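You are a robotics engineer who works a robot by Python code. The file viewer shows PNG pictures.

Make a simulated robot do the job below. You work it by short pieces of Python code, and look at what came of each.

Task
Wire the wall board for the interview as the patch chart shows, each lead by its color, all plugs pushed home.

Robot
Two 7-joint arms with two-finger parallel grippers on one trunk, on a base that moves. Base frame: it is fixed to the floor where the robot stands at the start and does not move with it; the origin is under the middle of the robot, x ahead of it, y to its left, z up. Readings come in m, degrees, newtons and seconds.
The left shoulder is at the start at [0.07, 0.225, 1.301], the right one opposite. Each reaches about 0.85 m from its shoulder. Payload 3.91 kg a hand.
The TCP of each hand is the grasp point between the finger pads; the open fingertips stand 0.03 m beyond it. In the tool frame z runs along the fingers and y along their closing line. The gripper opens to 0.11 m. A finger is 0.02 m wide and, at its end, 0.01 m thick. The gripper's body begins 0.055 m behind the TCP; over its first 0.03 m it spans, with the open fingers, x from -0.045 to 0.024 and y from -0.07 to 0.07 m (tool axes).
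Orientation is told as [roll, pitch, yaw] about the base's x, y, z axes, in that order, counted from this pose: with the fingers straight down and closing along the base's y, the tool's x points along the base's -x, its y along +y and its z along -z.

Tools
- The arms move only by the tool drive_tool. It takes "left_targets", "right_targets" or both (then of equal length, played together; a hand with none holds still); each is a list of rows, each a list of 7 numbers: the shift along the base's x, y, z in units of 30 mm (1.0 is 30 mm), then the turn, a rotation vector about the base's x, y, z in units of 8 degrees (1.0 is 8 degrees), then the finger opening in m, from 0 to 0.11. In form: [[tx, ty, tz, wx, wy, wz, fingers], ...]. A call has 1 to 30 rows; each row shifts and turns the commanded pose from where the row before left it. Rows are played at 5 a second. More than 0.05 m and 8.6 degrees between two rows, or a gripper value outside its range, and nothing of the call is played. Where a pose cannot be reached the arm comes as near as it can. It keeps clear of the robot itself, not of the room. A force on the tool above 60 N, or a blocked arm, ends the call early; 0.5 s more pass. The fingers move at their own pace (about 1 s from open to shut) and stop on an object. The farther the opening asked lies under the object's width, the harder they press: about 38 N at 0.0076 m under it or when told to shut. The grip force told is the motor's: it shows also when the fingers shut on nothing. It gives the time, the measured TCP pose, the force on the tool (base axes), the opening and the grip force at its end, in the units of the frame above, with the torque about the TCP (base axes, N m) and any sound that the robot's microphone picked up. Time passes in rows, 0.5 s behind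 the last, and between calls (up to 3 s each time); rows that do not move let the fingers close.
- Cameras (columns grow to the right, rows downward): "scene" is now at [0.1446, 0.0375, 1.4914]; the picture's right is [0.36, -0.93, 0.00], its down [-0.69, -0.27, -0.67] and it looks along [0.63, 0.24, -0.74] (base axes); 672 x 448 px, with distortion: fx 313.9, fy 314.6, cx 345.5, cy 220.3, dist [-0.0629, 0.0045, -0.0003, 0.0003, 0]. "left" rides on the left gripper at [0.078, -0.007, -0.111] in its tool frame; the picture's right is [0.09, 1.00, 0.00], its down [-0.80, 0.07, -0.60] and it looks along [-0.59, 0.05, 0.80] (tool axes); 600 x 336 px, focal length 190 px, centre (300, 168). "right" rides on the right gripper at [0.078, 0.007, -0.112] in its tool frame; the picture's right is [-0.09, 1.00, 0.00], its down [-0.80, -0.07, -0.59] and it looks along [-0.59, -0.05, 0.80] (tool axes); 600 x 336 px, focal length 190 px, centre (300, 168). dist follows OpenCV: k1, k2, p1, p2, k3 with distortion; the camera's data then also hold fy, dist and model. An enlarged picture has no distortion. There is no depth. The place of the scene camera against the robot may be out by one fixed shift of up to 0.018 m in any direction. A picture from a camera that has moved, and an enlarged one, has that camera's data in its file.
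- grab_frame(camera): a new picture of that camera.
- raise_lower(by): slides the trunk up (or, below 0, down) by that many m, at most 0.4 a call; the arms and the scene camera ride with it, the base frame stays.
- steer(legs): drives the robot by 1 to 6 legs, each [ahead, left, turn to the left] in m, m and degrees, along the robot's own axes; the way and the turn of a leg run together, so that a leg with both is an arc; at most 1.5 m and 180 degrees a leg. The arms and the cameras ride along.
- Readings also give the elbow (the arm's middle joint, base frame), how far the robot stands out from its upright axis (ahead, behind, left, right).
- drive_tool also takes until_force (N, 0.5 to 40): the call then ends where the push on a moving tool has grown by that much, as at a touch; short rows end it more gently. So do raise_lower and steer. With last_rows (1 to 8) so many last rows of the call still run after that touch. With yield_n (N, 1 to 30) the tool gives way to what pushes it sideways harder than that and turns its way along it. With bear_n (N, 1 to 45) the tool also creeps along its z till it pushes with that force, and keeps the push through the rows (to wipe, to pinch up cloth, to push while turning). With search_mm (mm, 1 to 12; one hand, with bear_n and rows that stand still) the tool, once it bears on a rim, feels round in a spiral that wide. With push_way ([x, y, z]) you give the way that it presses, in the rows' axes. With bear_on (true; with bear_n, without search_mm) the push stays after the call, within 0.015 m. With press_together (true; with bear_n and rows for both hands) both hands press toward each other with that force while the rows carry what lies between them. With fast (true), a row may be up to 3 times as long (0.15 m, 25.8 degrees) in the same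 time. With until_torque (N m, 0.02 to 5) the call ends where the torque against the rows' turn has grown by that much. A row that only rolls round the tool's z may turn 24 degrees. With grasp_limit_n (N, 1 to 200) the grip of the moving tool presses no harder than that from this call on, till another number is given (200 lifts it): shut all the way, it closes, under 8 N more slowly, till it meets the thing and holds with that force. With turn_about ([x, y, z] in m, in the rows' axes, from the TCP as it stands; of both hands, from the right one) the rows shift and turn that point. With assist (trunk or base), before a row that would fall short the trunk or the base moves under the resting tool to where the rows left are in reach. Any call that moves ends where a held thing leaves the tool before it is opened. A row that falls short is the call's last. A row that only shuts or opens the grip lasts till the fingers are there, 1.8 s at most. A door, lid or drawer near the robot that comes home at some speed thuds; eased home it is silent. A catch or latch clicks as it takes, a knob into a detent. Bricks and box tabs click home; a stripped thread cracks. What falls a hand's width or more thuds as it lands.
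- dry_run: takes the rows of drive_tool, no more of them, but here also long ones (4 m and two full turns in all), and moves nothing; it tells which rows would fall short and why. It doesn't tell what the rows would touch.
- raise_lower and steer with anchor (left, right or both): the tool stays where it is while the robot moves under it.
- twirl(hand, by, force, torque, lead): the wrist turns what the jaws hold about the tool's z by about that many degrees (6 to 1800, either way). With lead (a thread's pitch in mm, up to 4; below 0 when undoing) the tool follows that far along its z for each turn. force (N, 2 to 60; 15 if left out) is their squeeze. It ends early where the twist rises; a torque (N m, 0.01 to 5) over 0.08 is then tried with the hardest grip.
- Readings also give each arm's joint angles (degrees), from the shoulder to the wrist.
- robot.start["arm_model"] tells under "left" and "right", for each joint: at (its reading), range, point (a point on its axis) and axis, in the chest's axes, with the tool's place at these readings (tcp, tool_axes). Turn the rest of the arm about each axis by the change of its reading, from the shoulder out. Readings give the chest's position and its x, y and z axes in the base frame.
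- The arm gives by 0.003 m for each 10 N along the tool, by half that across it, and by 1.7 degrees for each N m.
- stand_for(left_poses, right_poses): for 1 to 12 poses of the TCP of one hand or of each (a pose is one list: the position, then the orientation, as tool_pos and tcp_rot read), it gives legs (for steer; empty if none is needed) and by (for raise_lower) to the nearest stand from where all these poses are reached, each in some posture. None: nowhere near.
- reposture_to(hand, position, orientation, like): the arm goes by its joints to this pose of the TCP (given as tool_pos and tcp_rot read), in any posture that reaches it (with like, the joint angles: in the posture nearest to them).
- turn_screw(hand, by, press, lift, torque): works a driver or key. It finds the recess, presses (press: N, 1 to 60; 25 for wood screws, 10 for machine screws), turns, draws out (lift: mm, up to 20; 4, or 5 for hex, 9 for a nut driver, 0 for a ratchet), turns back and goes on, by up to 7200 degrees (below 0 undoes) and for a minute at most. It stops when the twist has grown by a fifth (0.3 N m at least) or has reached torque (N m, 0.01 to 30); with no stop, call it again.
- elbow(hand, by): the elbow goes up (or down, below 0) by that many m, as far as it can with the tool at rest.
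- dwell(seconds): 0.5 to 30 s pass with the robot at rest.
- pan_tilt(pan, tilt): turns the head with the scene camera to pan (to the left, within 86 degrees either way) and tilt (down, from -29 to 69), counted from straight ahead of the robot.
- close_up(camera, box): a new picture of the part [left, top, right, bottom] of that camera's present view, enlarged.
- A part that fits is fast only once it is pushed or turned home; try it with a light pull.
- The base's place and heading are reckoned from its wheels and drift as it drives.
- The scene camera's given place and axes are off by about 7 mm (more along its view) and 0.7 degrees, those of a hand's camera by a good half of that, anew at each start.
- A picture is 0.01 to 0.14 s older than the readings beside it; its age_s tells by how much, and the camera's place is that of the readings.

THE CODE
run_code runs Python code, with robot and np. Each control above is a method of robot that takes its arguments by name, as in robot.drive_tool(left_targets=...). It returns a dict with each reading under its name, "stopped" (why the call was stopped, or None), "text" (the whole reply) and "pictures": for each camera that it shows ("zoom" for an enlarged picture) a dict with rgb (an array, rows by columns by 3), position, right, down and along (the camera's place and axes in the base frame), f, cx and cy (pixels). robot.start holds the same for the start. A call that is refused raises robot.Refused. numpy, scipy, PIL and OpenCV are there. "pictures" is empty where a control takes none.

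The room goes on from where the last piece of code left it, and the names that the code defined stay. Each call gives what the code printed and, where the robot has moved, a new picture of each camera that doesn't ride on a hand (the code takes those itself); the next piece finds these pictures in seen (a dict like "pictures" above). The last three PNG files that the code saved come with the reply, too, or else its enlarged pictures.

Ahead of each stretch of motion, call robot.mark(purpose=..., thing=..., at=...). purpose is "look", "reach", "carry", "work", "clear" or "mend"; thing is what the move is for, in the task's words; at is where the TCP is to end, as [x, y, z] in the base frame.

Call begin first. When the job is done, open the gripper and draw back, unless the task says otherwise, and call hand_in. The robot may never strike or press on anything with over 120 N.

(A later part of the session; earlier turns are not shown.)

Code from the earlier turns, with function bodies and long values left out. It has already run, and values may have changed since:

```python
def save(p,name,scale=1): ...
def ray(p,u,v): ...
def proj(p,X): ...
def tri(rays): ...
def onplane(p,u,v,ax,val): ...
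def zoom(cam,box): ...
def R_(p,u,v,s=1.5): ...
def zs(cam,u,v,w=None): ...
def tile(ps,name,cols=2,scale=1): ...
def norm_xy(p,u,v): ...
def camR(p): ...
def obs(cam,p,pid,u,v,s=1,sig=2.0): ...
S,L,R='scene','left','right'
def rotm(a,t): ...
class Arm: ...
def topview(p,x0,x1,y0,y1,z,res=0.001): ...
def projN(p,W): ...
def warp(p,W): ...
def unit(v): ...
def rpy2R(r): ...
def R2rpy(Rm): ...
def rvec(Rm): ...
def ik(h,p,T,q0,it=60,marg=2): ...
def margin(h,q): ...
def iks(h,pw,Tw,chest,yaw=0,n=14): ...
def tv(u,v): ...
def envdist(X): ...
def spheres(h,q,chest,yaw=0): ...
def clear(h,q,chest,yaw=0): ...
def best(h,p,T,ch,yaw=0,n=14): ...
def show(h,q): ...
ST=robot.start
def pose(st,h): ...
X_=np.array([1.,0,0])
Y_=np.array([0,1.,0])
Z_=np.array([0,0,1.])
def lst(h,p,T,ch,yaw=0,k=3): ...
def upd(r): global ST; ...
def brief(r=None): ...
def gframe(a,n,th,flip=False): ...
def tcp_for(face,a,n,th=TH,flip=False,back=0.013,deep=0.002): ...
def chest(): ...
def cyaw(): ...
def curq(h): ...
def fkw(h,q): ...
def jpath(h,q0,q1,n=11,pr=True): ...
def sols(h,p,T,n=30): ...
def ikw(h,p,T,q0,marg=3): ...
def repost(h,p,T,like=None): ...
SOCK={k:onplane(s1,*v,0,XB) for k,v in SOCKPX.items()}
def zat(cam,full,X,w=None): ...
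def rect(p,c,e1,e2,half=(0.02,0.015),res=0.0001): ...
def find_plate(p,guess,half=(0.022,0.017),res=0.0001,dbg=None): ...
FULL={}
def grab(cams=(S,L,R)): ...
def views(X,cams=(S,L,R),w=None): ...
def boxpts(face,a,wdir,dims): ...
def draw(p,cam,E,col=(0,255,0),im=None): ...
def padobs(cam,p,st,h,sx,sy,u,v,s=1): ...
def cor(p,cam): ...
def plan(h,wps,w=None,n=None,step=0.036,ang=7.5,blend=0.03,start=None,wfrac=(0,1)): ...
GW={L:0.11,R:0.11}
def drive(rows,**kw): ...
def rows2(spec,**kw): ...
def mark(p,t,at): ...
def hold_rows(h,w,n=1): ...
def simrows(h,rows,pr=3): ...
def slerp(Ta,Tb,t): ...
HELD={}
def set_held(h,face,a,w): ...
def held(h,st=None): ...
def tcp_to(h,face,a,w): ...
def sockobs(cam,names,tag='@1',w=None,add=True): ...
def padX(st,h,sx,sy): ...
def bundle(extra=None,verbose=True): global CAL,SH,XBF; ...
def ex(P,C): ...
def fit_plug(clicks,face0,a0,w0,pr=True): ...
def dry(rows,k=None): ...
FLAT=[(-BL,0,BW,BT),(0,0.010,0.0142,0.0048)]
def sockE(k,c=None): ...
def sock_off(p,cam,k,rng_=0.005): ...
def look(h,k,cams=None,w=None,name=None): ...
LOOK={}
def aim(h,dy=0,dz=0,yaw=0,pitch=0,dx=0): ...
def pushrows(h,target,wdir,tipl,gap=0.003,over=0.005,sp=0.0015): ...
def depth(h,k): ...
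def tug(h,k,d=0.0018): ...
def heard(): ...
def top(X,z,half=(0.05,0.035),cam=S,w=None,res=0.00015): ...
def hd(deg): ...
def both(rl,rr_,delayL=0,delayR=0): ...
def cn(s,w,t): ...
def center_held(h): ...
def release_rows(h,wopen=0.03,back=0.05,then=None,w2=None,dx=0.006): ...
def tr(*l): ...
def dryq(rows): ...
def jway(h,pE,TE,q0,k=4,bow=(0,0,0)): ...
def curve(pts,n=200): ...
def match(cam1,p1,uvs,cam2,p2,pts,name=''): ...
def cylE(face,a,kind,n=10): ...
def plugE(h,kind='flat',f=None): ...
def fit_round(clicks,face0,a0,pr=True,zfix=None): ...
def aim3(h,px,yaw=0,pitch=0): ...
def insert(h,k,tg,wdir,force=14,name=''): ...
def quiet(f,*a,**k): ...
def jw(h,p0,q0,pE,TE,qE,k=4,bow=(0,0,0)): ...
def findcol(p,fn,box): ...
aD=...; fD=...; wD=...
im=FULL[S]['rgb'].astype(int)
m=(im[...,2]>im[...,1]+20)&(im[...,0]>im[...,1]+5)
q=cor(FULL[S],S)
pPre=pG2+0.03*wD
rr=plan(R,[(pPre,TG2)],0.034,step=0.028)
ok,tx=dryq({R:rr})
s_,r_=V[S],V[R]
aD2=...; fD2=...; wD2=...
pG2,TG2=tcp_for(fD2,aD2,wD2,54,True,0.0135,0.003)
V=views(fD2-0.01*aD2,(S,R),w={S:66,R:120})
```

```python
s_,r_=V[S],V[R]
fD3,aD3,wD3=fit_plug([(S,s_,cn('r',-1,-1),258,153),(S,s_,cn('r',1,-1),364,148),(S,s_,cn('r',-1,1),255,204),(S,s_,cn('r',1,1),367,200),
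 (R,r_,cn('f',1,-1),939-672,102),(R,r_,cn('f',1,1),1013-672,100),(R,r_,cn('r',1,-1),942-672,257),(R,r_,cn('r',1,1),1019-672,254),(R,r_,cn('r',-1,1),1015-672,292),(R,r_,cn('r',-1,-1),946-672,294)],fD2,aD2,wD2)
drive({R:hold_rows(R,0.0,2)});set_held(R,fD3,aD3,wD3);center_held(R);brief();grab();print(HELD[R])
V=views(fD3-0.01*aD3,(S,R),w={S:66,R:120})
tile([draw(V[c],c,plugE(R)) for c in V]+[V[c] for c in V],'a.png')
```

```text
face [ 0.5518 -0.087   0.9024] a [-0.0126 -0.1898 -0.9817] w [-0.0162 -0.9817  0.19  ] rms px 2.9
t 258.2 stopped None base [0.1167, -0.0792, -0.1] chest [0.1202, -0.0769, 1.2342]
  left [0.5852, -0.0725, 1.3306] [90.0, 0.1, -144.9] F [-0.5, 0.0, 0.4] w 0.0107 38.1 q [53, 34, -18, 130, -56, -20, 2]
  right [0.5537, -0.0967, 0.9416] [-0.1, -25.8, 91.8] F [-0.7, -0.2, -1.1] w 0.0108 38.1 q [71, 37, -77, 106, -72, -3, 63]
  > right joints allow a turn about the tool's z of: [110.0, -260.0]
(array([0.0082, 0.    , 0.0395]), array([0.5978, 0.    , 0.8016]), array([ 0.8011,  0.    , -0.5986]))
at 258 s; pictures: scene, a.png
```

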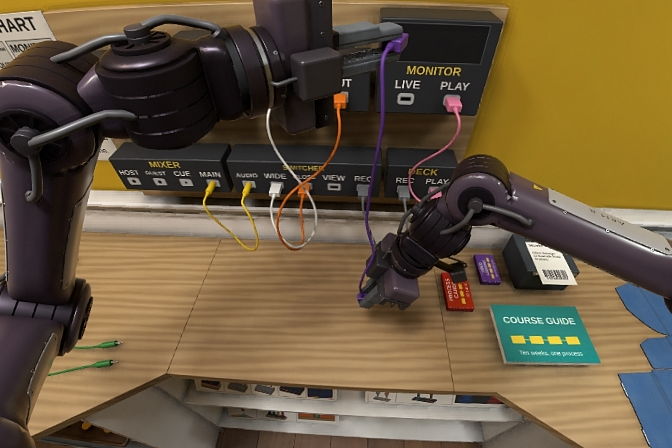

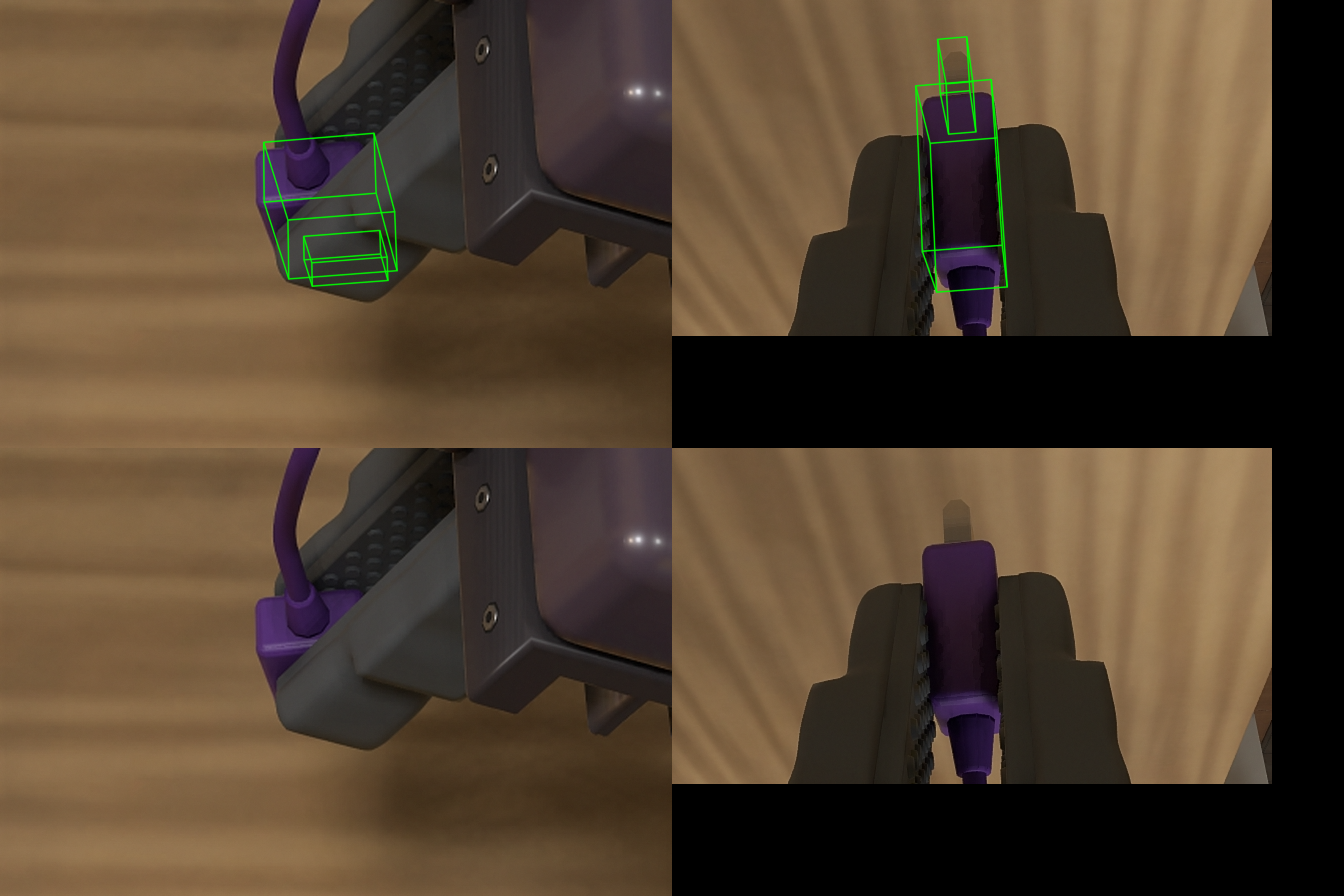

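```python
p0,T0=pose(ST,R)
pE,TE=tcp_to(R,SOCK['view']-0.024*X_,X_,-Y_)
W=[(np.array([0.585,-0.055,1.015]),slerp(T0,TE,0.8)),(pE-np.array([0.03,0,0]),TE),(pE,TE)]
rr=plan(R,W,step=0.028);simrows(R,rr,3);ok,tx=dryq({R:rr});print(ok,tx)
if ok:
    mark('carry','purple plug to VIEW',pE);drive({R:rr});brief();grab()
    ims=look(R,'view',(S,R),w={S:66,R:120});tile(ims+[LOOK[R][0][c] for c in (S,R)],'a.png')
```

```text
0 True [ 0.555 -0.095  0.945] [71, 37, -77, 107, -71, -5, 62] m12 clear 0.094
   3 True [ 0.564 -0.083  0.965] [70, 41, -78, 118, -60, -23, 55] m24 clear 0.117
   6 True [ 0.573 -0.071  0.987] [65, 46, -82, 126, -36, -41, 32] m17 clear 0.142
   9 True [ 0.583 -0.058  1.009] [60, 48, -95, 128, 13, -45, -14] m16 clear 0.163
   12 True [ 0.634 -0.038  1.032] [59, 39, -101, 114, 39, -30, -37] m29 clear 0.114
   14 True [ 0.666 -0.035  1.034] [61, 37, -100, 108, 37, -26, -34] m35 clear 0.082
right least clearance [ 0.082 14.   ] least margin 13 end [61, 37, -100, 108, 37, -26, -34] m35
True every row is in reach
t 261.8 stopped None base [0.1167, -0.0792, -0.1] chest [0.1204, -0.0761, 1.2316]
  left [0.5852, -0.0724, 1.3312] [90.0, 0.1, -144.9] F [-0.7, -0.5, -0.3] w 0.0107 37.9 q [54, 34, -18, 130, -57, -20, 3]
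  right [0.6667, -0.0332, 1.0351] [-89.8, -0.1, 126.8] F [1.0, -0.2, -0.2] w 0.011 37.9 q [62, 38, -100, 110, 36, -27, -34]
  > right joints allow a turn about the tool's z of: [260.0, -160.0]
scene view socket shift mm [-0.  -0.3 -0.2] score 0.63 tip px [330. 210.] face px [325. 246.]
right view socket shift mm [0.  0.  0.9] score 0.42 tip px [299. 154.] face px [302. 205.]
at 262 s; pictures: scene, a.png
```

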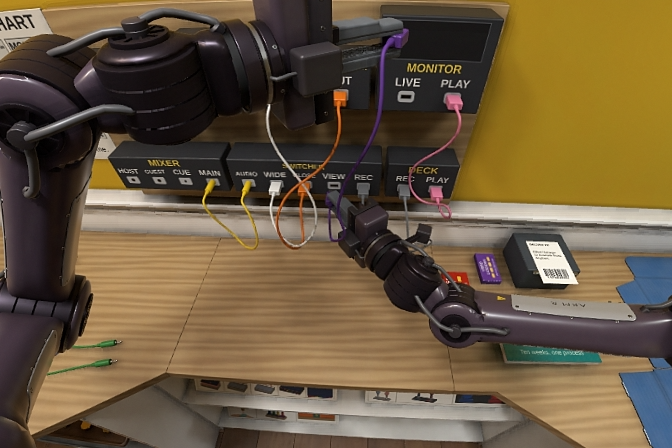

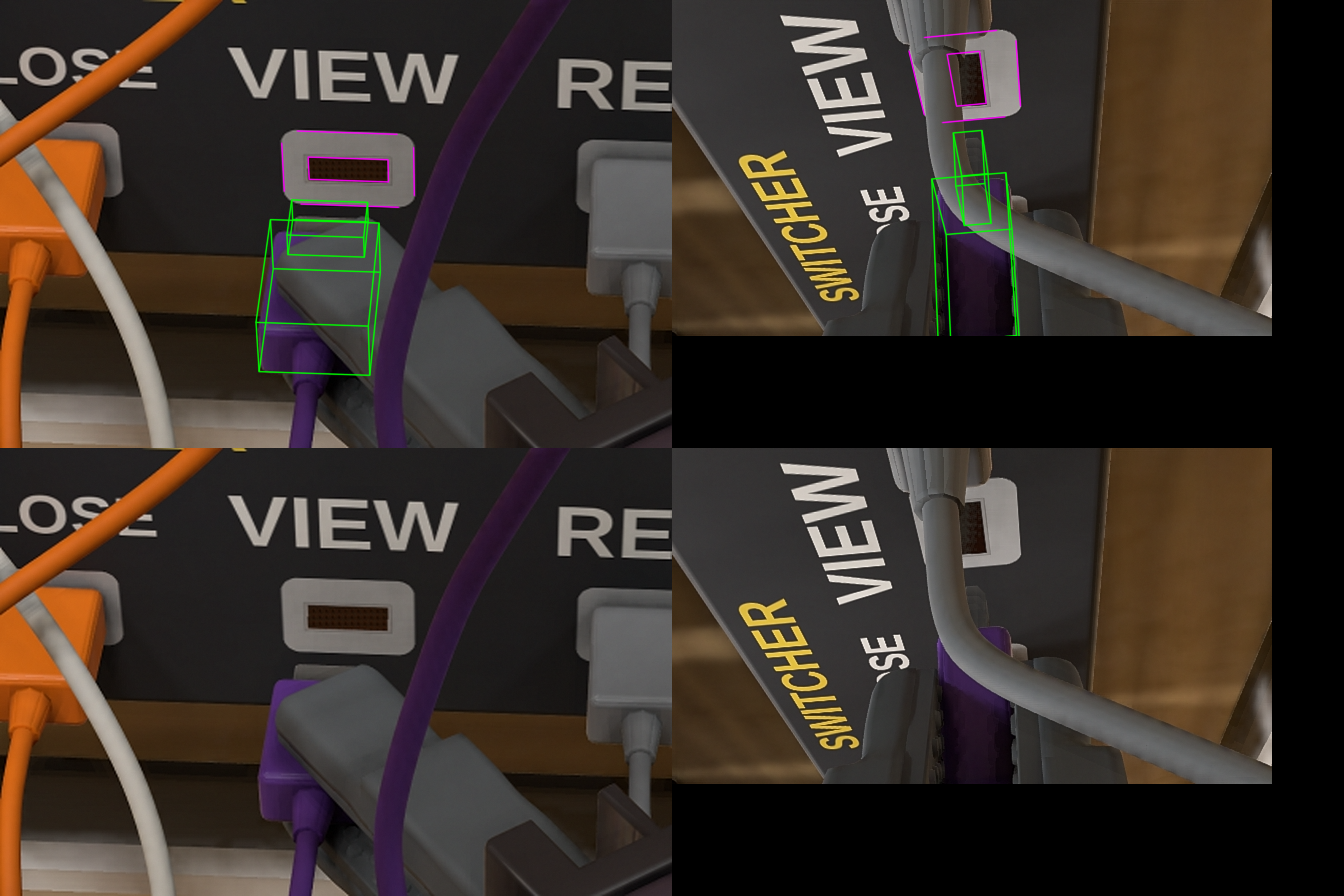

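```python
tg=aim3(R,{S:(2,12),R:(3.5,8)})
ok=insert(R,'view',tg,-Y_,name='purple');print(ok);brief();grab()
V=views(SOCK['view']-0.008*X_,(S,R),w={S:66,R:120});tile([V[c] for c in V],'a.png')
```

```text
plug offset mm [-1.7 -0.1 -1.4] res px [-0.1  0.2 -0.2 -0.2]
stopped in row 15 (right hand): the force on the tool changed by as much as was asked; the commanded pose now lies on the row's line, as far along as the tool got ['heard: snap']
face-socket mm [-1.9  0.2 -0.4] F [-3.1, -1.9, 1.4] M [0.06, -0.01, 0.02]
face-socket mm [-2.1  0.2 -0.4] F [3.3, 2.3, 1.6] M [0.05, -0.02, 0.07]
['left_mean force: [0.03, -0.16, 0.16]', 'right_mean force: [3.31, 1.86, 1.7]']
True
t 266.4 stopped None base [0.1168, -0.0792, -0.1] chest [0.1219, -0.0763, 1.2326]
  left [0.5858, -0.0712, 1.3297] [90.0, 0.0, -144.9] F [-0.4, -0.8, -0.8] w 0.0107 37.7 q [54, 34, -18, 130, -57, -20, 3]
  right [0.6899, -0.0349, 1.0345] [-90.4, 0.5, 126.8] F [3.3, 2.3, 1.6] w 0.0106 38.2 q [63, 37, -99, 106, 34, -25, -32]
  > right joints allow a turn about the tool's z of: [260.0, -170.0]
at 266 s; pictures: scene, a.png
```

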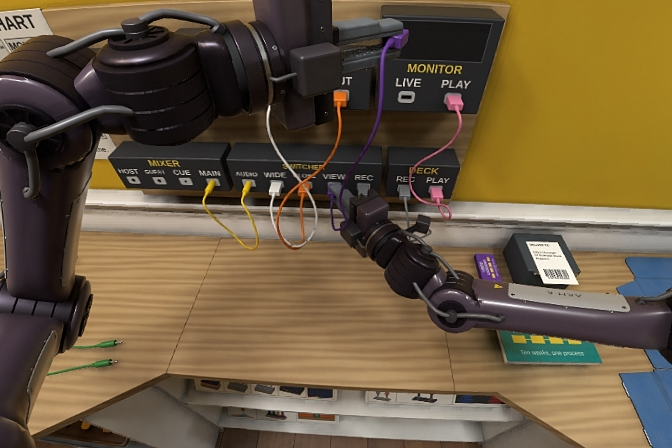

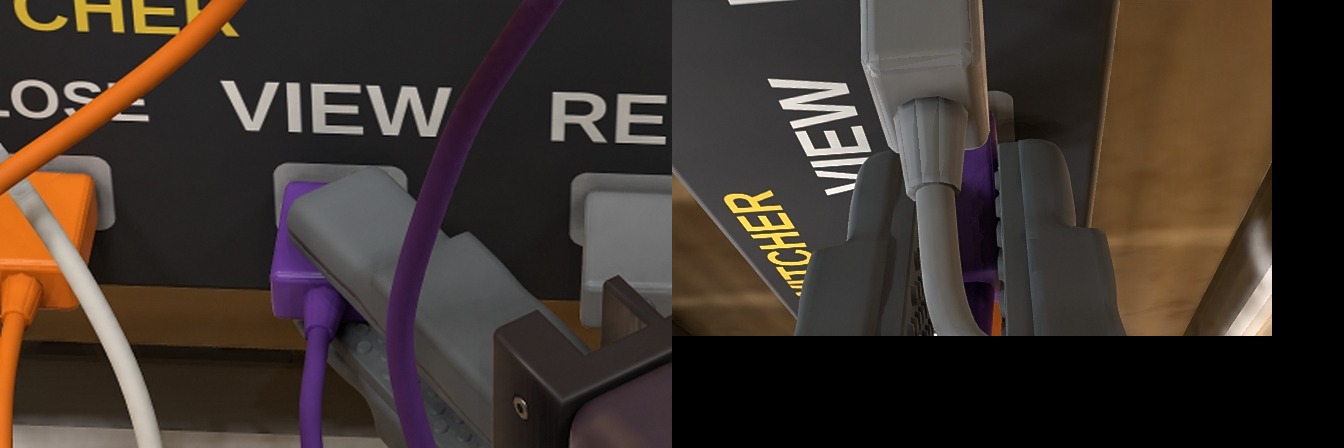

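```python
p0,T0=pose(ST,R)
TRd=gframe(unit([0.6,0,-0.8]),-Y_,52,True);pRd=np.array([0.48,-0.20,1.02])
rr=release_rows(R,0.03,back=0.05,then=[(np.array([0.565,-0.13,1.025]),T0),(pRd,TRd)])
pE,TE=tcp_to(L,SOCK['live']-0.024*X_,X_,Y_)
rl=plan(L,[(pE-np.array([0.04,0,-0.015]),TE),(pE,TE)],step=0.022)
print(len(rr),len(rl));simrows(R,rr,0);simrows(L,rl,0)
k=9
rows=both(rl,rr,delayL=k);ok,tx=dryq(rows);print(ok,tx)
if ok:
    mark('clear','purple plug in VIEW',pRd);drive({R:rows[R][:k]});print(ST['stopped'],heard())
    mark('carry','purple plug to LIVE',pE);drive({h:r[k:] for h,r in rows.items()});brief();print(heard());grab()
    ims=look(L,'live',(S,L),w={S:66,L:120});tile(ims+[LOOK[L][0][c] for c in (S,L)],'a.png')
```

```text
16 9
right least clearance [0.056 0.   ] least margin 3 end [-2, 38, 8, 141, -81, -19, 20] m3
left least clearance [0.086 8.   ] least margin 13 end [39, 27, -42, 122, -10, -44, -40] m21
False right hand would fall short: row 14, 15 (row 14: joint 4, 5 at its end (1 is at the shoulder); short by 0.017 m and 7.0 degrees; the last pose is in reach with the trunk moved by 0.05 m; with assist the robot looks for a place from which the rows are in reach)
at 266 s; pictures: scene
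```

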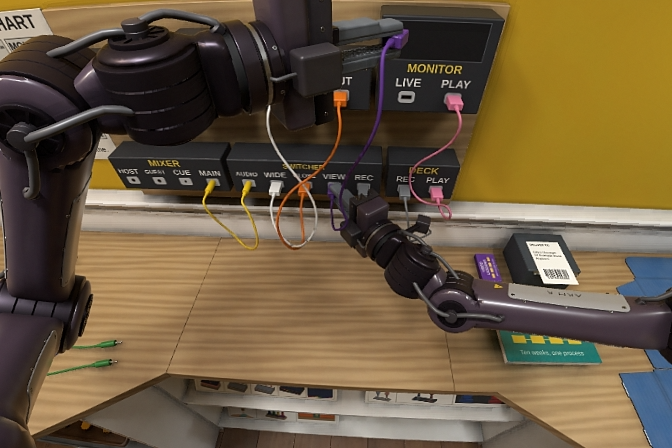

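```python
TRd=gframe(unit([0.25,0,-1]),-Y_,50,True);pRd=np.array([0.50,-0.16,0.97])
rr=release_rows(R,0.03,back=0.05,then=[(np.array([0.575,-0.115,1.02]),slerp(T0,TRd,0.1)),(pRd,TRd)])
print(len(rr),len(rl));simrows(R,rr,0)
k=9
rows=both(rl,rr,delayL=k);ok,tx=dryq(rows);print(ok,tx)
if ok:
    mark('clear','purple plug in VIEW',pRd);drive({R:rows[R][:k]});print(ST['stopped'],heard())
    mark('carry','purple plug to LIVE',pE);drive({h:r[k:] for h,r in rows.items()});brief();print(heard());grab()
    ims=look(L,'live',(S,L),w={S:66,L:120});tile(ims+[LOOK[L][0][c] for c in (S,L)],'a.png')
```

```text
18 9
right least clearance [0.056 0.   ] least margin 7 end [81, 69, -95, 132, -41, -1, 52] m12
True every row is in reach
None []
t 270.9 stopped None base [0.1167, -0.0792, -0.1] chest [0.1195, -0.0774, 1.234]
  left [0.6672, -0.1187, 1.2145] [89.8, 0.3, -125.3] F [0.1, -0.7, -0.5] w 0.0107 38.3 q [40, 27, -43, 122, -10, -44, -38]
  right [0.4987, -0.1619, 0.9705] [-17.4, -38.6, 101.0] F [0.4, 0.5, 0.4] w 0.0297 0.0 q [80, 70, -93, 133, -42, -1, 53]
  > left joints allow a turn about the tool's z of: [210.0, -100.0]
  > right joints allow a turn about the tool's z of: [120.0, -230.0]
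[]
scene live socket shift mm [ 0.  -0.1  0.2] score 0.39 tip px [338. 221.] face px [344. 252.]
left live socket shift mm [-0.  -1.9 -0.4] score 0.59 tip px [300. 159.] face px [297. 209.]
at 271 s; pictures: scene, a.png
```

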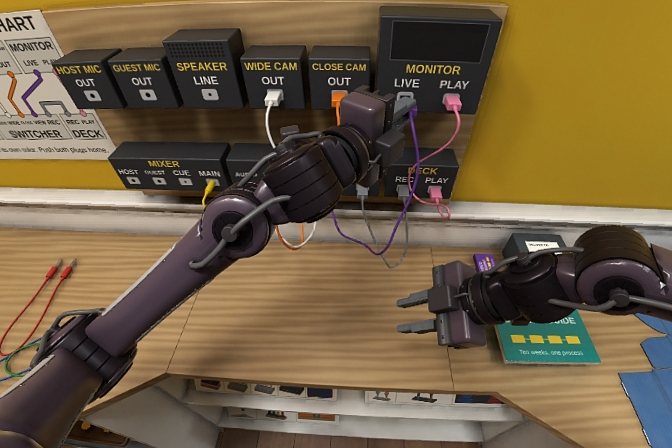

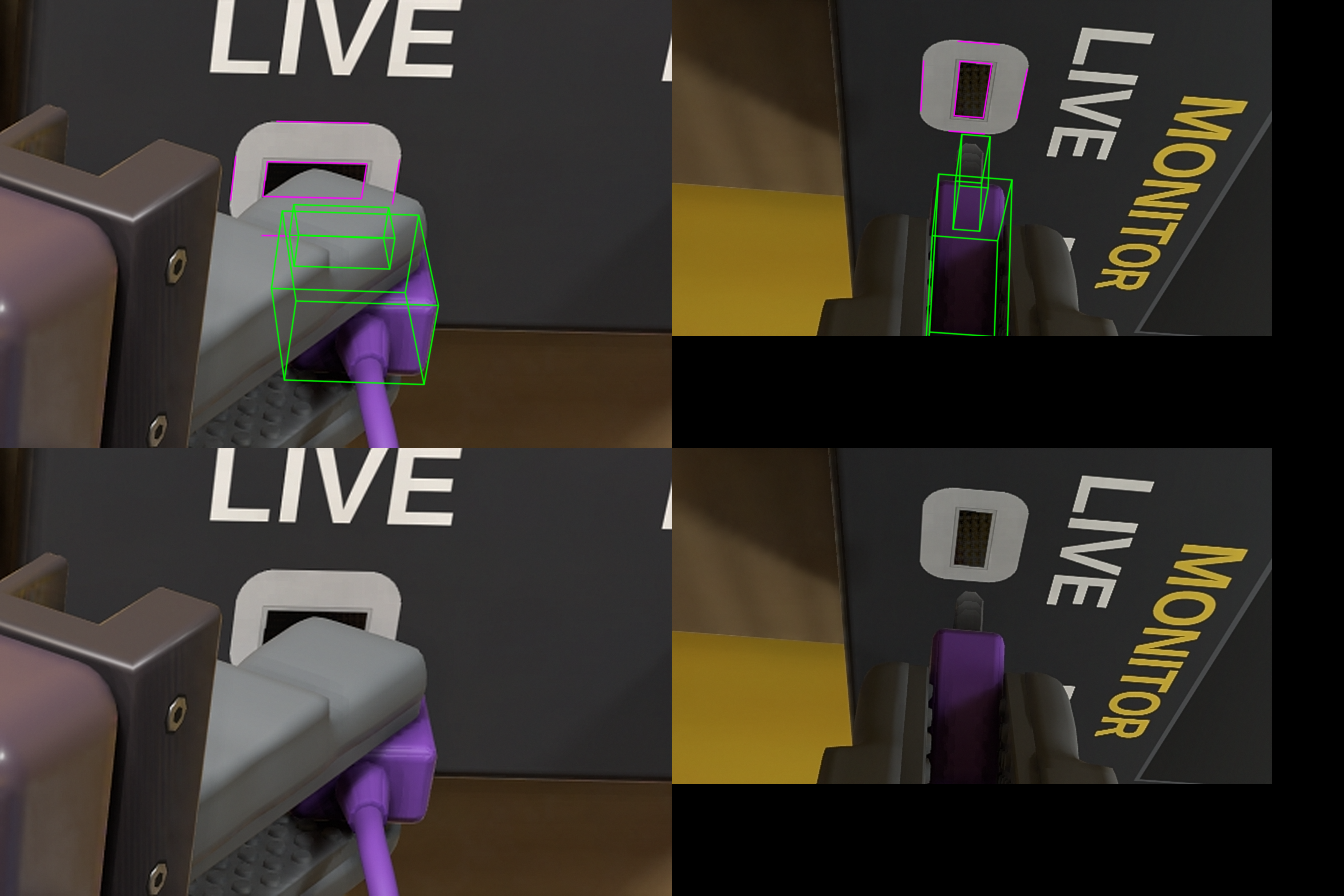

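```python
tg=aim3(L,{S:(0,6),L:(-6,8)})
ok=insert(L,'live',tg,Y_,name='purple');print(ok);brief();grab()
V=views(SOCK['live']-0.008*X_,(S,L),w={S:66,L:120});tile([V[c] for c in V],'a.png')
```

```text
plug offset mm [-0.5  0.2 -0.7] res px [-0.4 -1.1 -1.2  0.6]
stopped in row 13 (left hand): the force on the tool changed by as much as was asked; the commanded pose now lies on the row's line, as far along as the tool got []
face-socket mm [-3.4  1.2  0.6] F [-0.4, 1.1, -1.4] M [0.02, 0.07, 0.06]
False
t 274.1 stopped stopped in row 13 (left hand): the force on the tool changed by as much as was asked; the commanded pose now lies on the row's line, as far along as the tool got base [0.117, -0.0793, -0.1] chest [0.1197, -0.0771, 1.2341]
  left [0.6881, -0.1152, 1.2157] [89.7, 0.0, -125.0] F [-0.4, 1.1, -1.4] w 0.0107 37.0 q [42, 26, -42, 119, -12, -42, -38]
  right [0.4991, -0.1618, 0.9703] [-17.4, -38.5, 100.8] F [0.8, -1.0, 0.2] w 0.0297 0.1 q [79, 70, -93, 133, -42, -1, 53]
  > left joints allow a turn about the tool's z of: [210.0, -100.0]
  > stopped in row 13 (left hand): the force on the tool changed by as much as was asked; the commanded pose now lies on the row's line, as far along as the tool got
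at 274 s; pictures: scene, a.png
```

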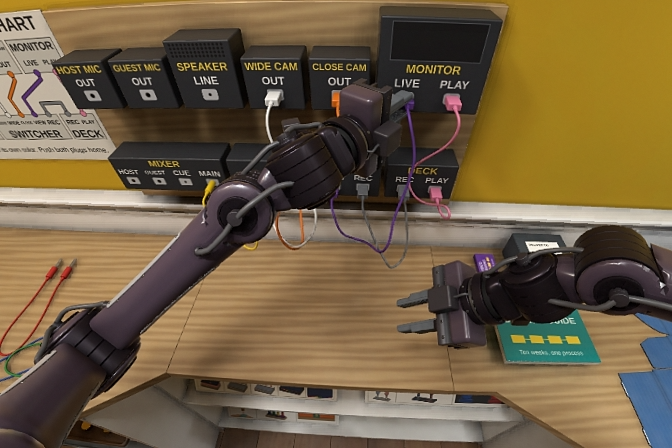

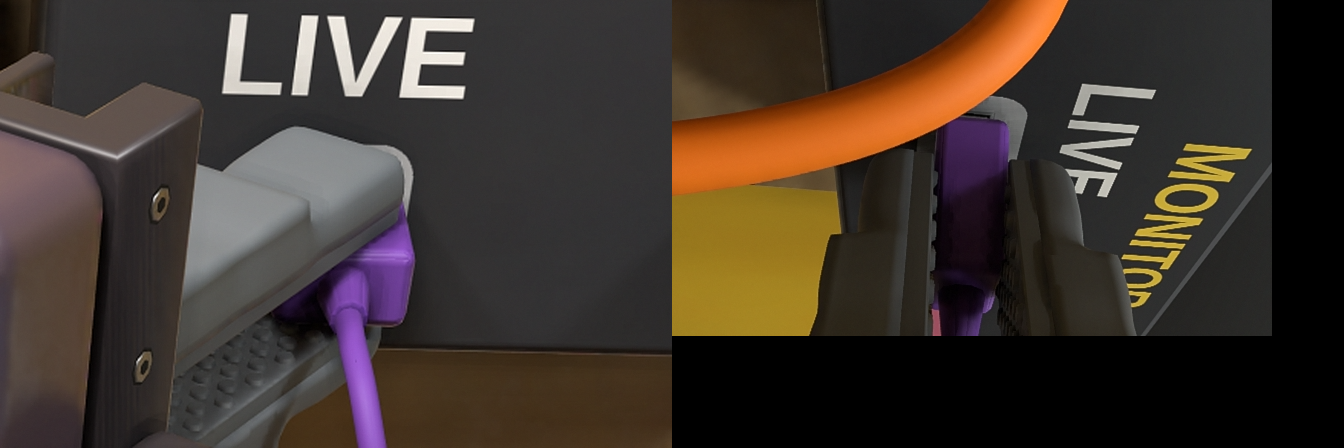

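```python
mark('work','purple plug into live',pose(ST,L)[0]+0.003*X_)
drive({L:[[0.0015/0.03,0,0,0,0,0,0.0]]*10},until_force=22);print(ST['stopped'],heard());depth(L,'live')
if heard(): tug(L,'live',float(np.clip((3.2-ST[L+'_contact_force'][0])/2300,0.002,0.0045)))
grab();V=views(SOCK['live']-0.008*X_,(S,L),w={S:66,L:120});tile([V[c] for c in V],'a.png')
```

```text
stopped in row 10 (left hand): the force on the tool changed by as much as was asked; the commanded pose now lies on the row's line, as far along as the tool got ['heard: snap']
face-socket mm [-0.9  0.5 -0.7] F [-6.8, 3.5, -2.4] M [0.02, 0.05, 0.09]
face-socket mm [-1.   0.5 -0.7] F [2.9, 1.2, -1.6] M [0.05, 0.09, 0.06]
['left_mean force: [2.16, 1.5, -2.29]', 'right_mean force: [-0.07, -0.3, 0.09]']
at 278 s; pictures: scene, a.png
```

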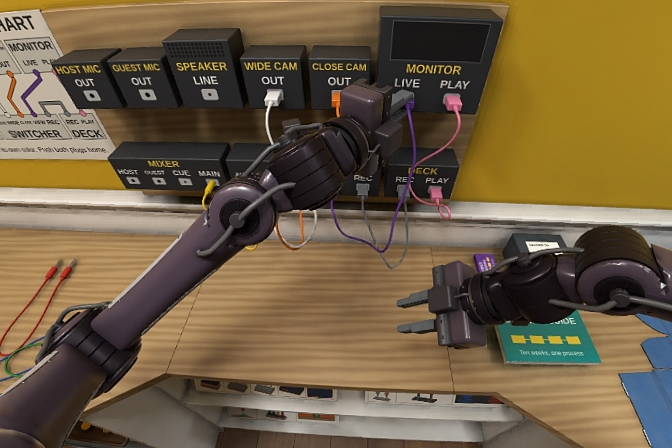

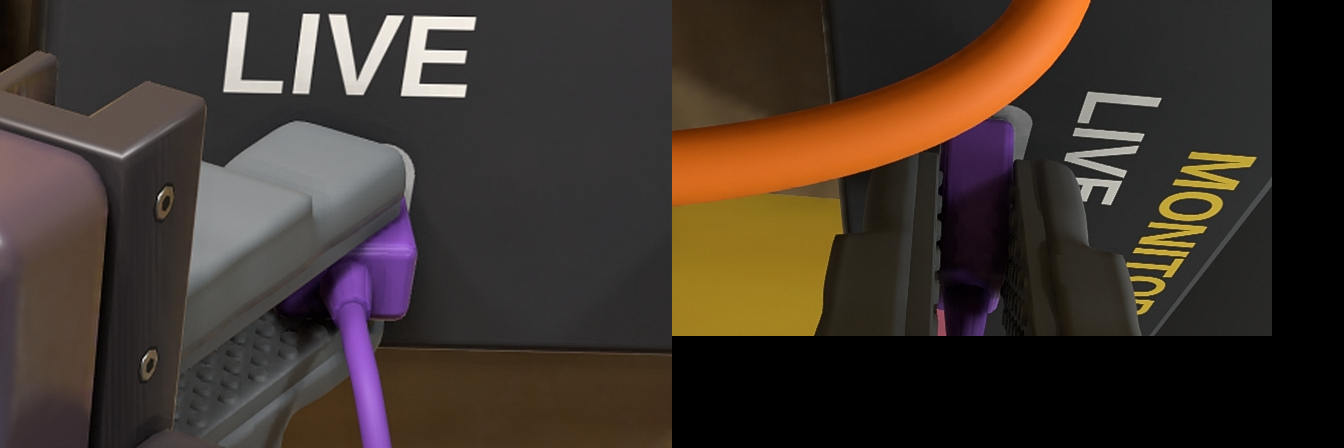

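```python
def rep(ch,yaw=0):
    print('== chest',ch,yaw)
    P=[('green f55',L,*tcp_for(np.array([0.476,0.44,0.806]),hd(-77),Z_,55,True)),('green2 f55',L,*tcp_for(np.array([0.437,0.43,0.806]),hd(-77),Z_,55,True)),('green f45',L,*tcp_for(np.array([0.476,0.44,0.806]),hd(-77),Z_,45,True)),
       ('red f55',L,*tcp_for(np.array([0.64,0.653,0.8075]),hd(2),Z_,55,True)),
       ('blue f45',L,*tcp_for(np.array([0.371,0.718,0.8075]),hd(128),Z_,45,True)),('blue n38',L,*tcp_for(np.array([0.371,0.718,0.8075]),hd(128),Z_,38,False)),
       ('cue',L,*tcp_for(SOCK['cue']-0.02*X_,X_,Y_,55,True)),('host',L,*tcp_for(SOCK['host']-0.04*X_,X_,Y_,50,True)),('host n38',L,*tcp_for(SOCK['host']-0.04*X_,X_,Y_,38,False)),
       ('hold',L,*tcp_for(np.array([0.61,0.27,1.31]),hd(-20),Y_,55,True)),
       ('dangle',R,*tcp_for(np.array([0.55,0.28,0.90]),-Z_,-Y_,53,True)),
       ('spk',R,*tcp_for(SOCK['spk']-0.02*X_,X_,-Y_,53,True)),('hostmic',R,*tcp_for(SOCK['hostmic'],X_,-Y_,53,True))]
    for nm,h,p,T in P: print(nm,lst(h,p,T,ch,yaw,2))
rep([0.093,0.15,1.234]);rep([0.093,0.22,1.234])
save(FULL[R],'a.png',2)
```

```text
== chest [0.093, 0.15, 1.234] 0
green f55 [73, 82, -121, 93, -16, 45, -147] m24 | [49, 83, -94, 93, -22, 44, -151] m20
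green2 f55 [49, 88, -98, 100, -18, 42, -151] m20 | [38, 88, -87, 100, -19, 42, -152] m20
green f45 [80, 84, -122, 99, -27, 33, -149] m22 | [26, 84, -62, 98, -36, 31, -154] m18
red f55 [9, 81, -53, 89, 10, -7, -95] m54 | [3, 80, -46, 89, 9, -7, -97] m54
blue f45 [90, -9, 135, 97, 10, 25, 125] m11 | [39, -16, 64, 87, 78, -6, 165] m6
blue n38 [-15, 29, 20, 100, -12, -109, 120] m6 | [-16, 42, 3, 98, 36, -111, 91] m4
cue [64, 65, -101, 110, 31, -5, -21] m34 | [23, 60, -50, 111, 12, -1, -34] m32
host [68, 79, -106, 105, 31, 18, -13] m39 | [53, 80, -88, 105, 27, 18, -15] m38
host n38 [6, 63, -16, 96, -17, 36, 144] m27 | [7, 64, -18, 96, -15, 36, 146] m26
hold [33, 43, 10, 125, -62, 5, -8] m19 | [30, 70, -3, 127, -32, 13, 2] m16
dangle [106, 11, -128, 95, -16, 14, 93] m18 | [57, 15, -62, 87, -71, -15, 54] m12
spk [39, 29, -37, 117, -18, -35, -34] m26 | [46, 35, -44, 117, -14, -34, -29] m26
hostmic [70, 6, -75, 89, 6, -42, -27] m29 | [70, 6, -74, 89, 6, -42, -28] m29
== chest [0.093, 0.22, 1.234] 0
green f55 [57, 80, -104, 101, -16, 34, -145] m27 | [54, 80, -100, 101, -17, 34, -145] m26
green2 f55 [28, 84, -76, 108, -18, 31, -149] m23 | [27, 84, -75, 108, -18, 31, -149] m23
green f45 [71, 81, -113, 107, -24, 23, -143] m29 | [59, 81, -100, 107, -27, 23, -144] m27
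red f55 [27, 80, -74, 98, 13, -18, -95] m46 | [9, 78, -53, 98, 11, -18, -99] m46
blue f45 [94, -18, 141, 104, 9, 26, 132] m4 | [96, -16, 145, 104, 4, 26, 129] m2
blue n38 [95, -18, 136, 107, 18, 19, -49] m4 | [93, -20, 134, 106, 21, 19, -47] m3
cue [66, 55, -103, 110, 34, -14, -24] m34 | [64, 55, -101, 110, 33, -14, -25] m34
host [-3, 30, 5, 109, -37, 6, -55] m34 | [-3, 34, 2, 110, -32, 7, -52] m34
host n38 [6, 42, -4, 100, -38, 21, 130] m41 | [11, 59, -24, 102, -14, 26, 144] m27
hold [45, 57, -18, 129, -39, -2, 1] m15 | [47, 59, -20, 129, -37, -1, 2] m15
dangle [73, 32, -84, 98, -56, 2, 62] m27 | [108, 22, -131, 102, -16, 15, 86] m15
spk [28, 26, -15, 120, -35, -30, -36] m24 | [35, 41, -28, 121, -24, -26, -26] m23
hostmic [82, 22, -86, 100, 4, -41, -9] m44 | [81, 22, -85, 100, 3, -41, -10] m44
at 278 s; pictures: a.png
```

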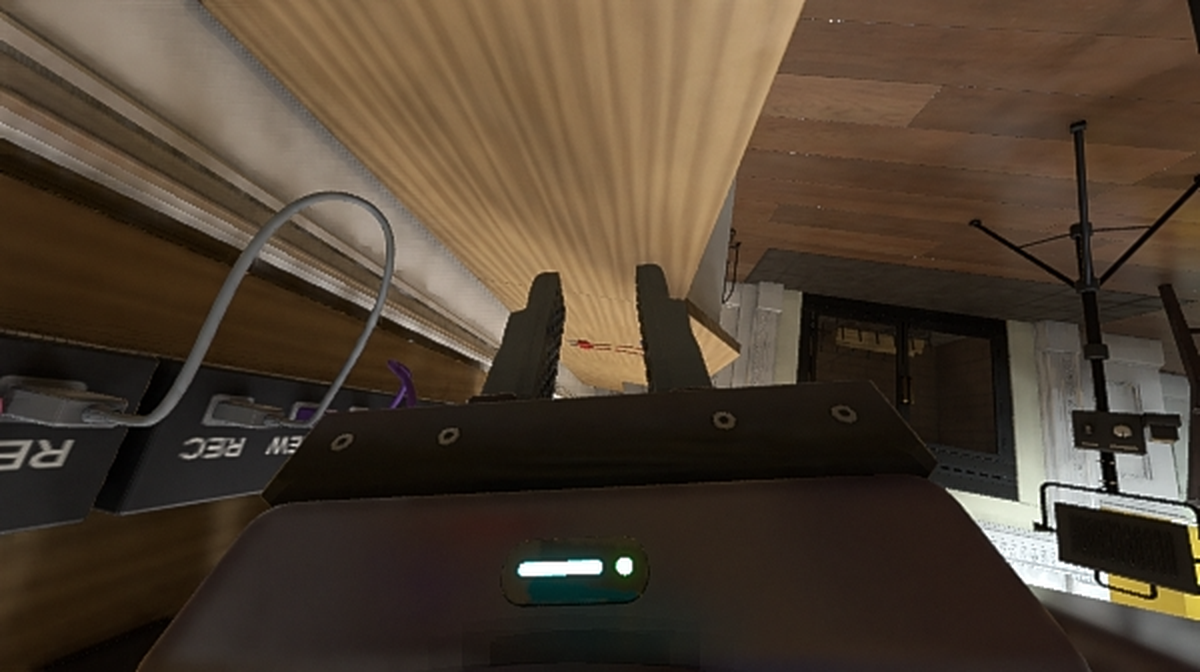

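```python
q=cor(FULL[R],R)
for uv in ((1078,125),(975,223),(1199,178),(1165,286)): print(onplane(q,uv[0]/2,uv[1]/2,2,0.0).round(2))
print([l for l in ST['text'].split('\n') if 'stands out' in l or 'behind' in l])
for ch in ([0.093,0.15,1.234],[0.093,0.15,1.30],[0.093,0.18,1.234]):
    for th in (30,35):
        print(ch,th,lst(L,*tcp_for(np.array([0.371,0.718,0.8075]),hd(128),Z_,th,False),ch,0,2),'|| flip',lst(L,*tcp_for(np.array([0.371,0.718,0.8075]),hd(128),Z_,th+3,True),ch,0,2))
print(robot.steer.__doc__)
```

```text
[-0.56  0.65  0.  ]
[-0.68  1.12  0.  ]
[-1.02  0.8   0.  ]
[-1.64  1.4   0.  ]
['stands out: [0.604, 0.265, 0.421, 0.565]']
[0.093, 0.15, 1.234] 30 [-17, 29, 20, 102, 15, -107, 96] m8 | [-17, 31, 18, 101, 23, -107, 91] m8 || flip [94, -5, 131, 101, 22, 16, 122] m15 | [89, -8, 125, 100, 29, 14, 126] m14
[0.093, 0.15, 1.234] 35 [-17, 30, 19, 101, 3, -108, 109] m7 | [75, -16, 108, 98, 46, 9, -41] m7 || flip [-16, 32, 16, 100, 1, -109, -68] m6 | [99, -1, 141, 100, 5, 20, 116] m5
[0.093, 0.15, 1.3] 30 [79, -5, 125, 91, 32, 9, -47] m17 | [-14, 28, 11, 91, 33, -98, 86] m17 || flip [-13, 25, 22, 91, -22, -98, -51] m16 | [-13, 33, 4, 88, 43, -99, -98] m15
[0.093, 0.15, 1.3] 35 [-11, 35, -1, 86, 49, -101, 80] m14 | [-8, 37, -8, 83, 65, -103, 68] m12 || flip [-13, 35, 1, 88, 29, -101, -83] m14 | [83, 58, -137, 80, -72, -12, 66] m10
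[0.093, 0.18, 1.234] 30 [-15, 21, 26, 106, -12, -109, 116] m6 | [-15, 21, 26, 106, -13, -109, 116] m6 || flip [100, -5, 139, 105, 13, 16, 120] m8 | [84, -17, 119, 103, 37, 11, 134] m6
[0.093, 0.18, 1.234] 35 [-17, 28, 17, 104, 0, -110, 114] m4 | [-17, 27, 19, 104, -6, -110, 117] m4 || flip [-17, 29, 15, 103, -5, -111, -60] m3 | [-18, 35, 9, 103, 12, -111, -70] m3
None
at 278 s; pictures: none, as the robot has not moved
```

```python
p0,T0=pose(ST,L)
Tg=gframe(hd(-77),Z_,52,True);pT=np.array([0.48,0.34,0.97])
rl=release_rows(L,0.03,back=0.045,then=[(np.array([0.555,-0.04,1.215]),gframe(hd(-15),Y_,55,True)),(np.array([0.515,0.15,1.10]),slerp(gframe(hd(-15),Y_,55,True),Tg,0.5)),(pT,Tg)])
print(len(rl));simrows(L,rl,3);ok,tx=dryq({L:rl});print(ok,tx)
if ok:
    mark('clear','purple plug in LIVE',pT);drive({L:rl});brief();print(heard());grab()
    tile([zoom(S,[250,70,480,223]),zoom(S,[180,150,480,350]),FULL[L],FULL[R]],'a.png')
```

```text
23
   0 True [ 0.692 -0.116  1.214] [42, 26, -42, 117, -11, -41, -38] m26 clear 0.062
   3 True [ 0.68  -0.109  1.214] [40, 28, -42, 120, -11, -42, -37] m23 clear 0.074
   6 True [ 0.592 -0.059  1.215] [29, 46, -28, 138, -24, -30, -21] m5 clear 0.139
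   9 True [0.546 0.014 1.182] [8, 16, 19, 139, -75, -5, -41] m4 clear 0.154
   12 True [0.529 0.094 1.134] [0, 30, 30, 130, -81, 18, -68] m3 clear 0.155
   15 True [0.512 0.175 1.083] [-12, 50, 34, 117, -81, 34, -101] m3 clear 0.167
   18 True [0.498 0.255 1.028] [-28, 67, 36, 104, -81, 43, -137] m3 clear 0.177
   21 True [0.484 0.329 0.977] [-44, 76, 42, 93, -80, 43, -169] m3 clear 0.181
   22 False [0.482 0.34  0.97 ] [-63, 79, 55, 94, -73, 46, -169] m3 clear 0.181
left least clearance [0.062 0.   ] least margin 3 end [-63, 79, 55, 94, -73, 46, -169] m3
True every row is in reach
t 283.6 stopped None base [0.1167, -0.0792, -0.1] chest [0.1194, -0.0759, 1.2313]
  left [0.4789, 0.3412, 0.9717] [0.1, 52.0, 102.7] F [0.4, 0.1, 0.3] w 0.0298 0.0 q [-58, 78, 52, 94, -77, 45, -171]
  right [0.4997, -0.1603, 0.9701] [-17.4, -38.4, 100.9] F [0.2, -0.2, -0.6] w 0.0297 0.0 q [80, 69, -93, 132, -42, -1, 53]
  > left joints allow a turn about the tool's z of: [0.0, -340.0]
[]
at 284 s; pictures: scene, a.png
```

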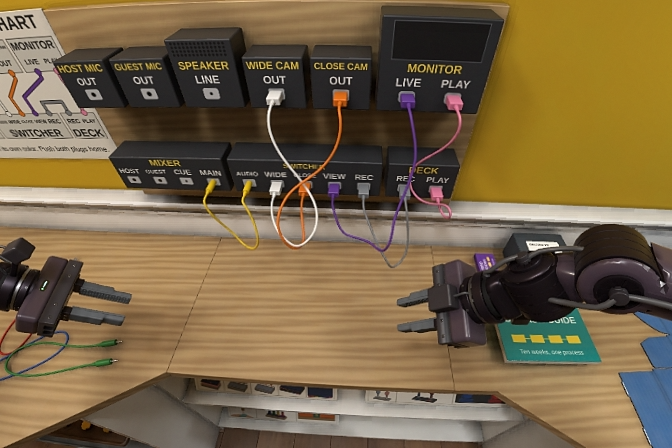

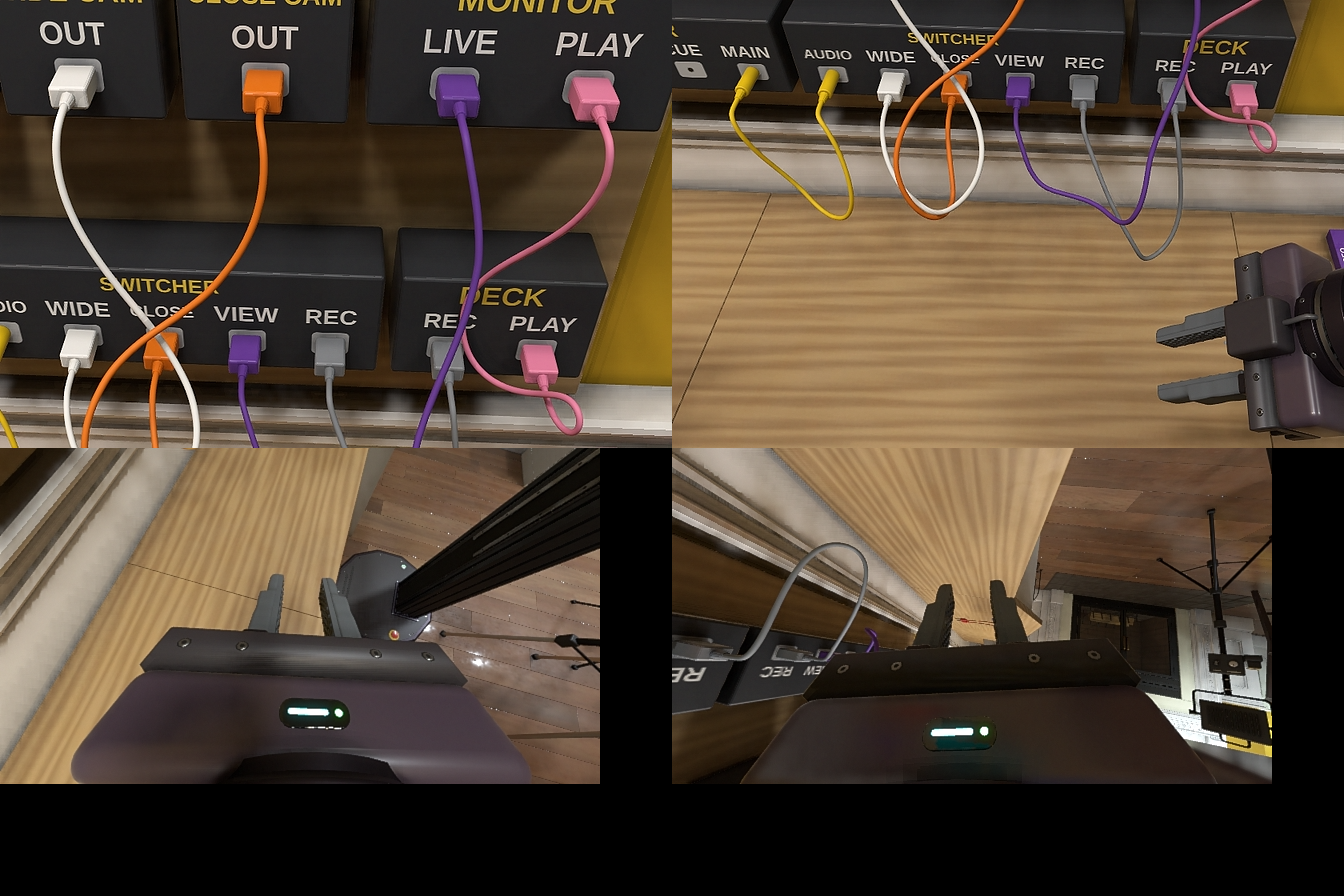

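```python
zr=zs(R,200,190,80);zsn=zs(S,365,232,120);tile([zr,zsn],'a.png')
print(ST['left_elbow'] if 'left_elbow' in ST else [k for k in ST], ST['right_elbow'] if 'right_elbow' in ST else '')
print([l for l in ST['text'].split('\n') if 'stands out' in l])
```

```text
[0.1512, 0.4443, 1.1946] [0.3068, -0.577, 1.2077]
['stands out: [0.432, 0.265, 0.621, 0.563]']
at 284 s; pictures: a.png
```

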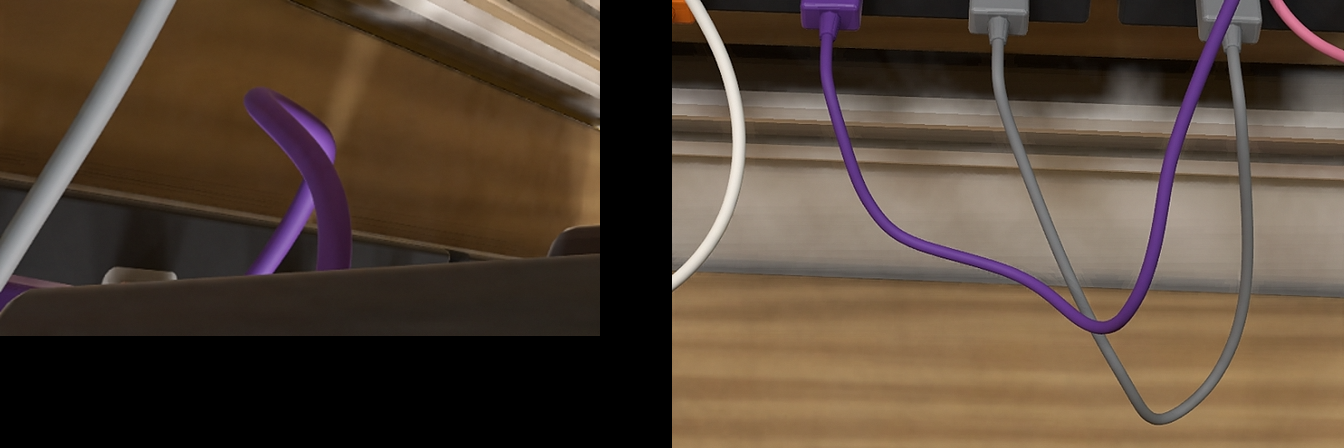

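```python
X,e=tr((R,zr,258,98),(S,zsn,1100-672,327));print(X,e)
if X[0]>0.6:
    mark('reach','green lead',pose(ST,L)[0]+[-0.027,0.229,0])
    upd(robot.steer(legs=[[-0.027,0.229,0.1]]));brief()
    mark('look','green, red and blue leads and their sockets',pose(ST,L)[0])
    upd(robot.pan_tilt(pan=24,tilt=46));brief();grab();save(FULL[S],'a.png',2)
```

```text
[ 0.6074 -0.1099  0.9895] [0.0006110575647137372, 0.0006110575647139453]
t 286.1 stopped None base [0.0873, 0.1526, -0.4] chest [0.0912, 0.1554, 1.2322]
  left [0.452, 0.5721, 0.9701] [0.0, 52.2, 102.5] F [0.7, -1.4, -0.2] w 0.0298 0.0 q [-58, 78, 52, 93, -77, 45, -172]
  right [0.4708, 0.0689, 0.9696] [-17.4, -38.4, 100.8] F [0.5, -0.8, 0.3] w 0.0297 0.0 q [80, 69, -93, 132, -42, -1, 53]
t 287.3 stopped None base [0.0873, 0.1526, -0.4] chest [0.0912, 0.1552, 1.2322]
  left [0.4522, 0.572, 0.9702] [0.0, 52.2, 102.4] F [0.1, 0.1, -0.2] w 0.0298 0.1 q [-58, 78, 52, 93, -77, 45, -172]
  right [0.4708, 0.0687, 0.9695] [-17.4, -38.4, 100.7] F [-0.1, 0.7, -0.2] w 0.0297 0.1 q [80, 69, -93, 132, -42, -1, 53]
at 287 s; pictures: scene, a.png
```

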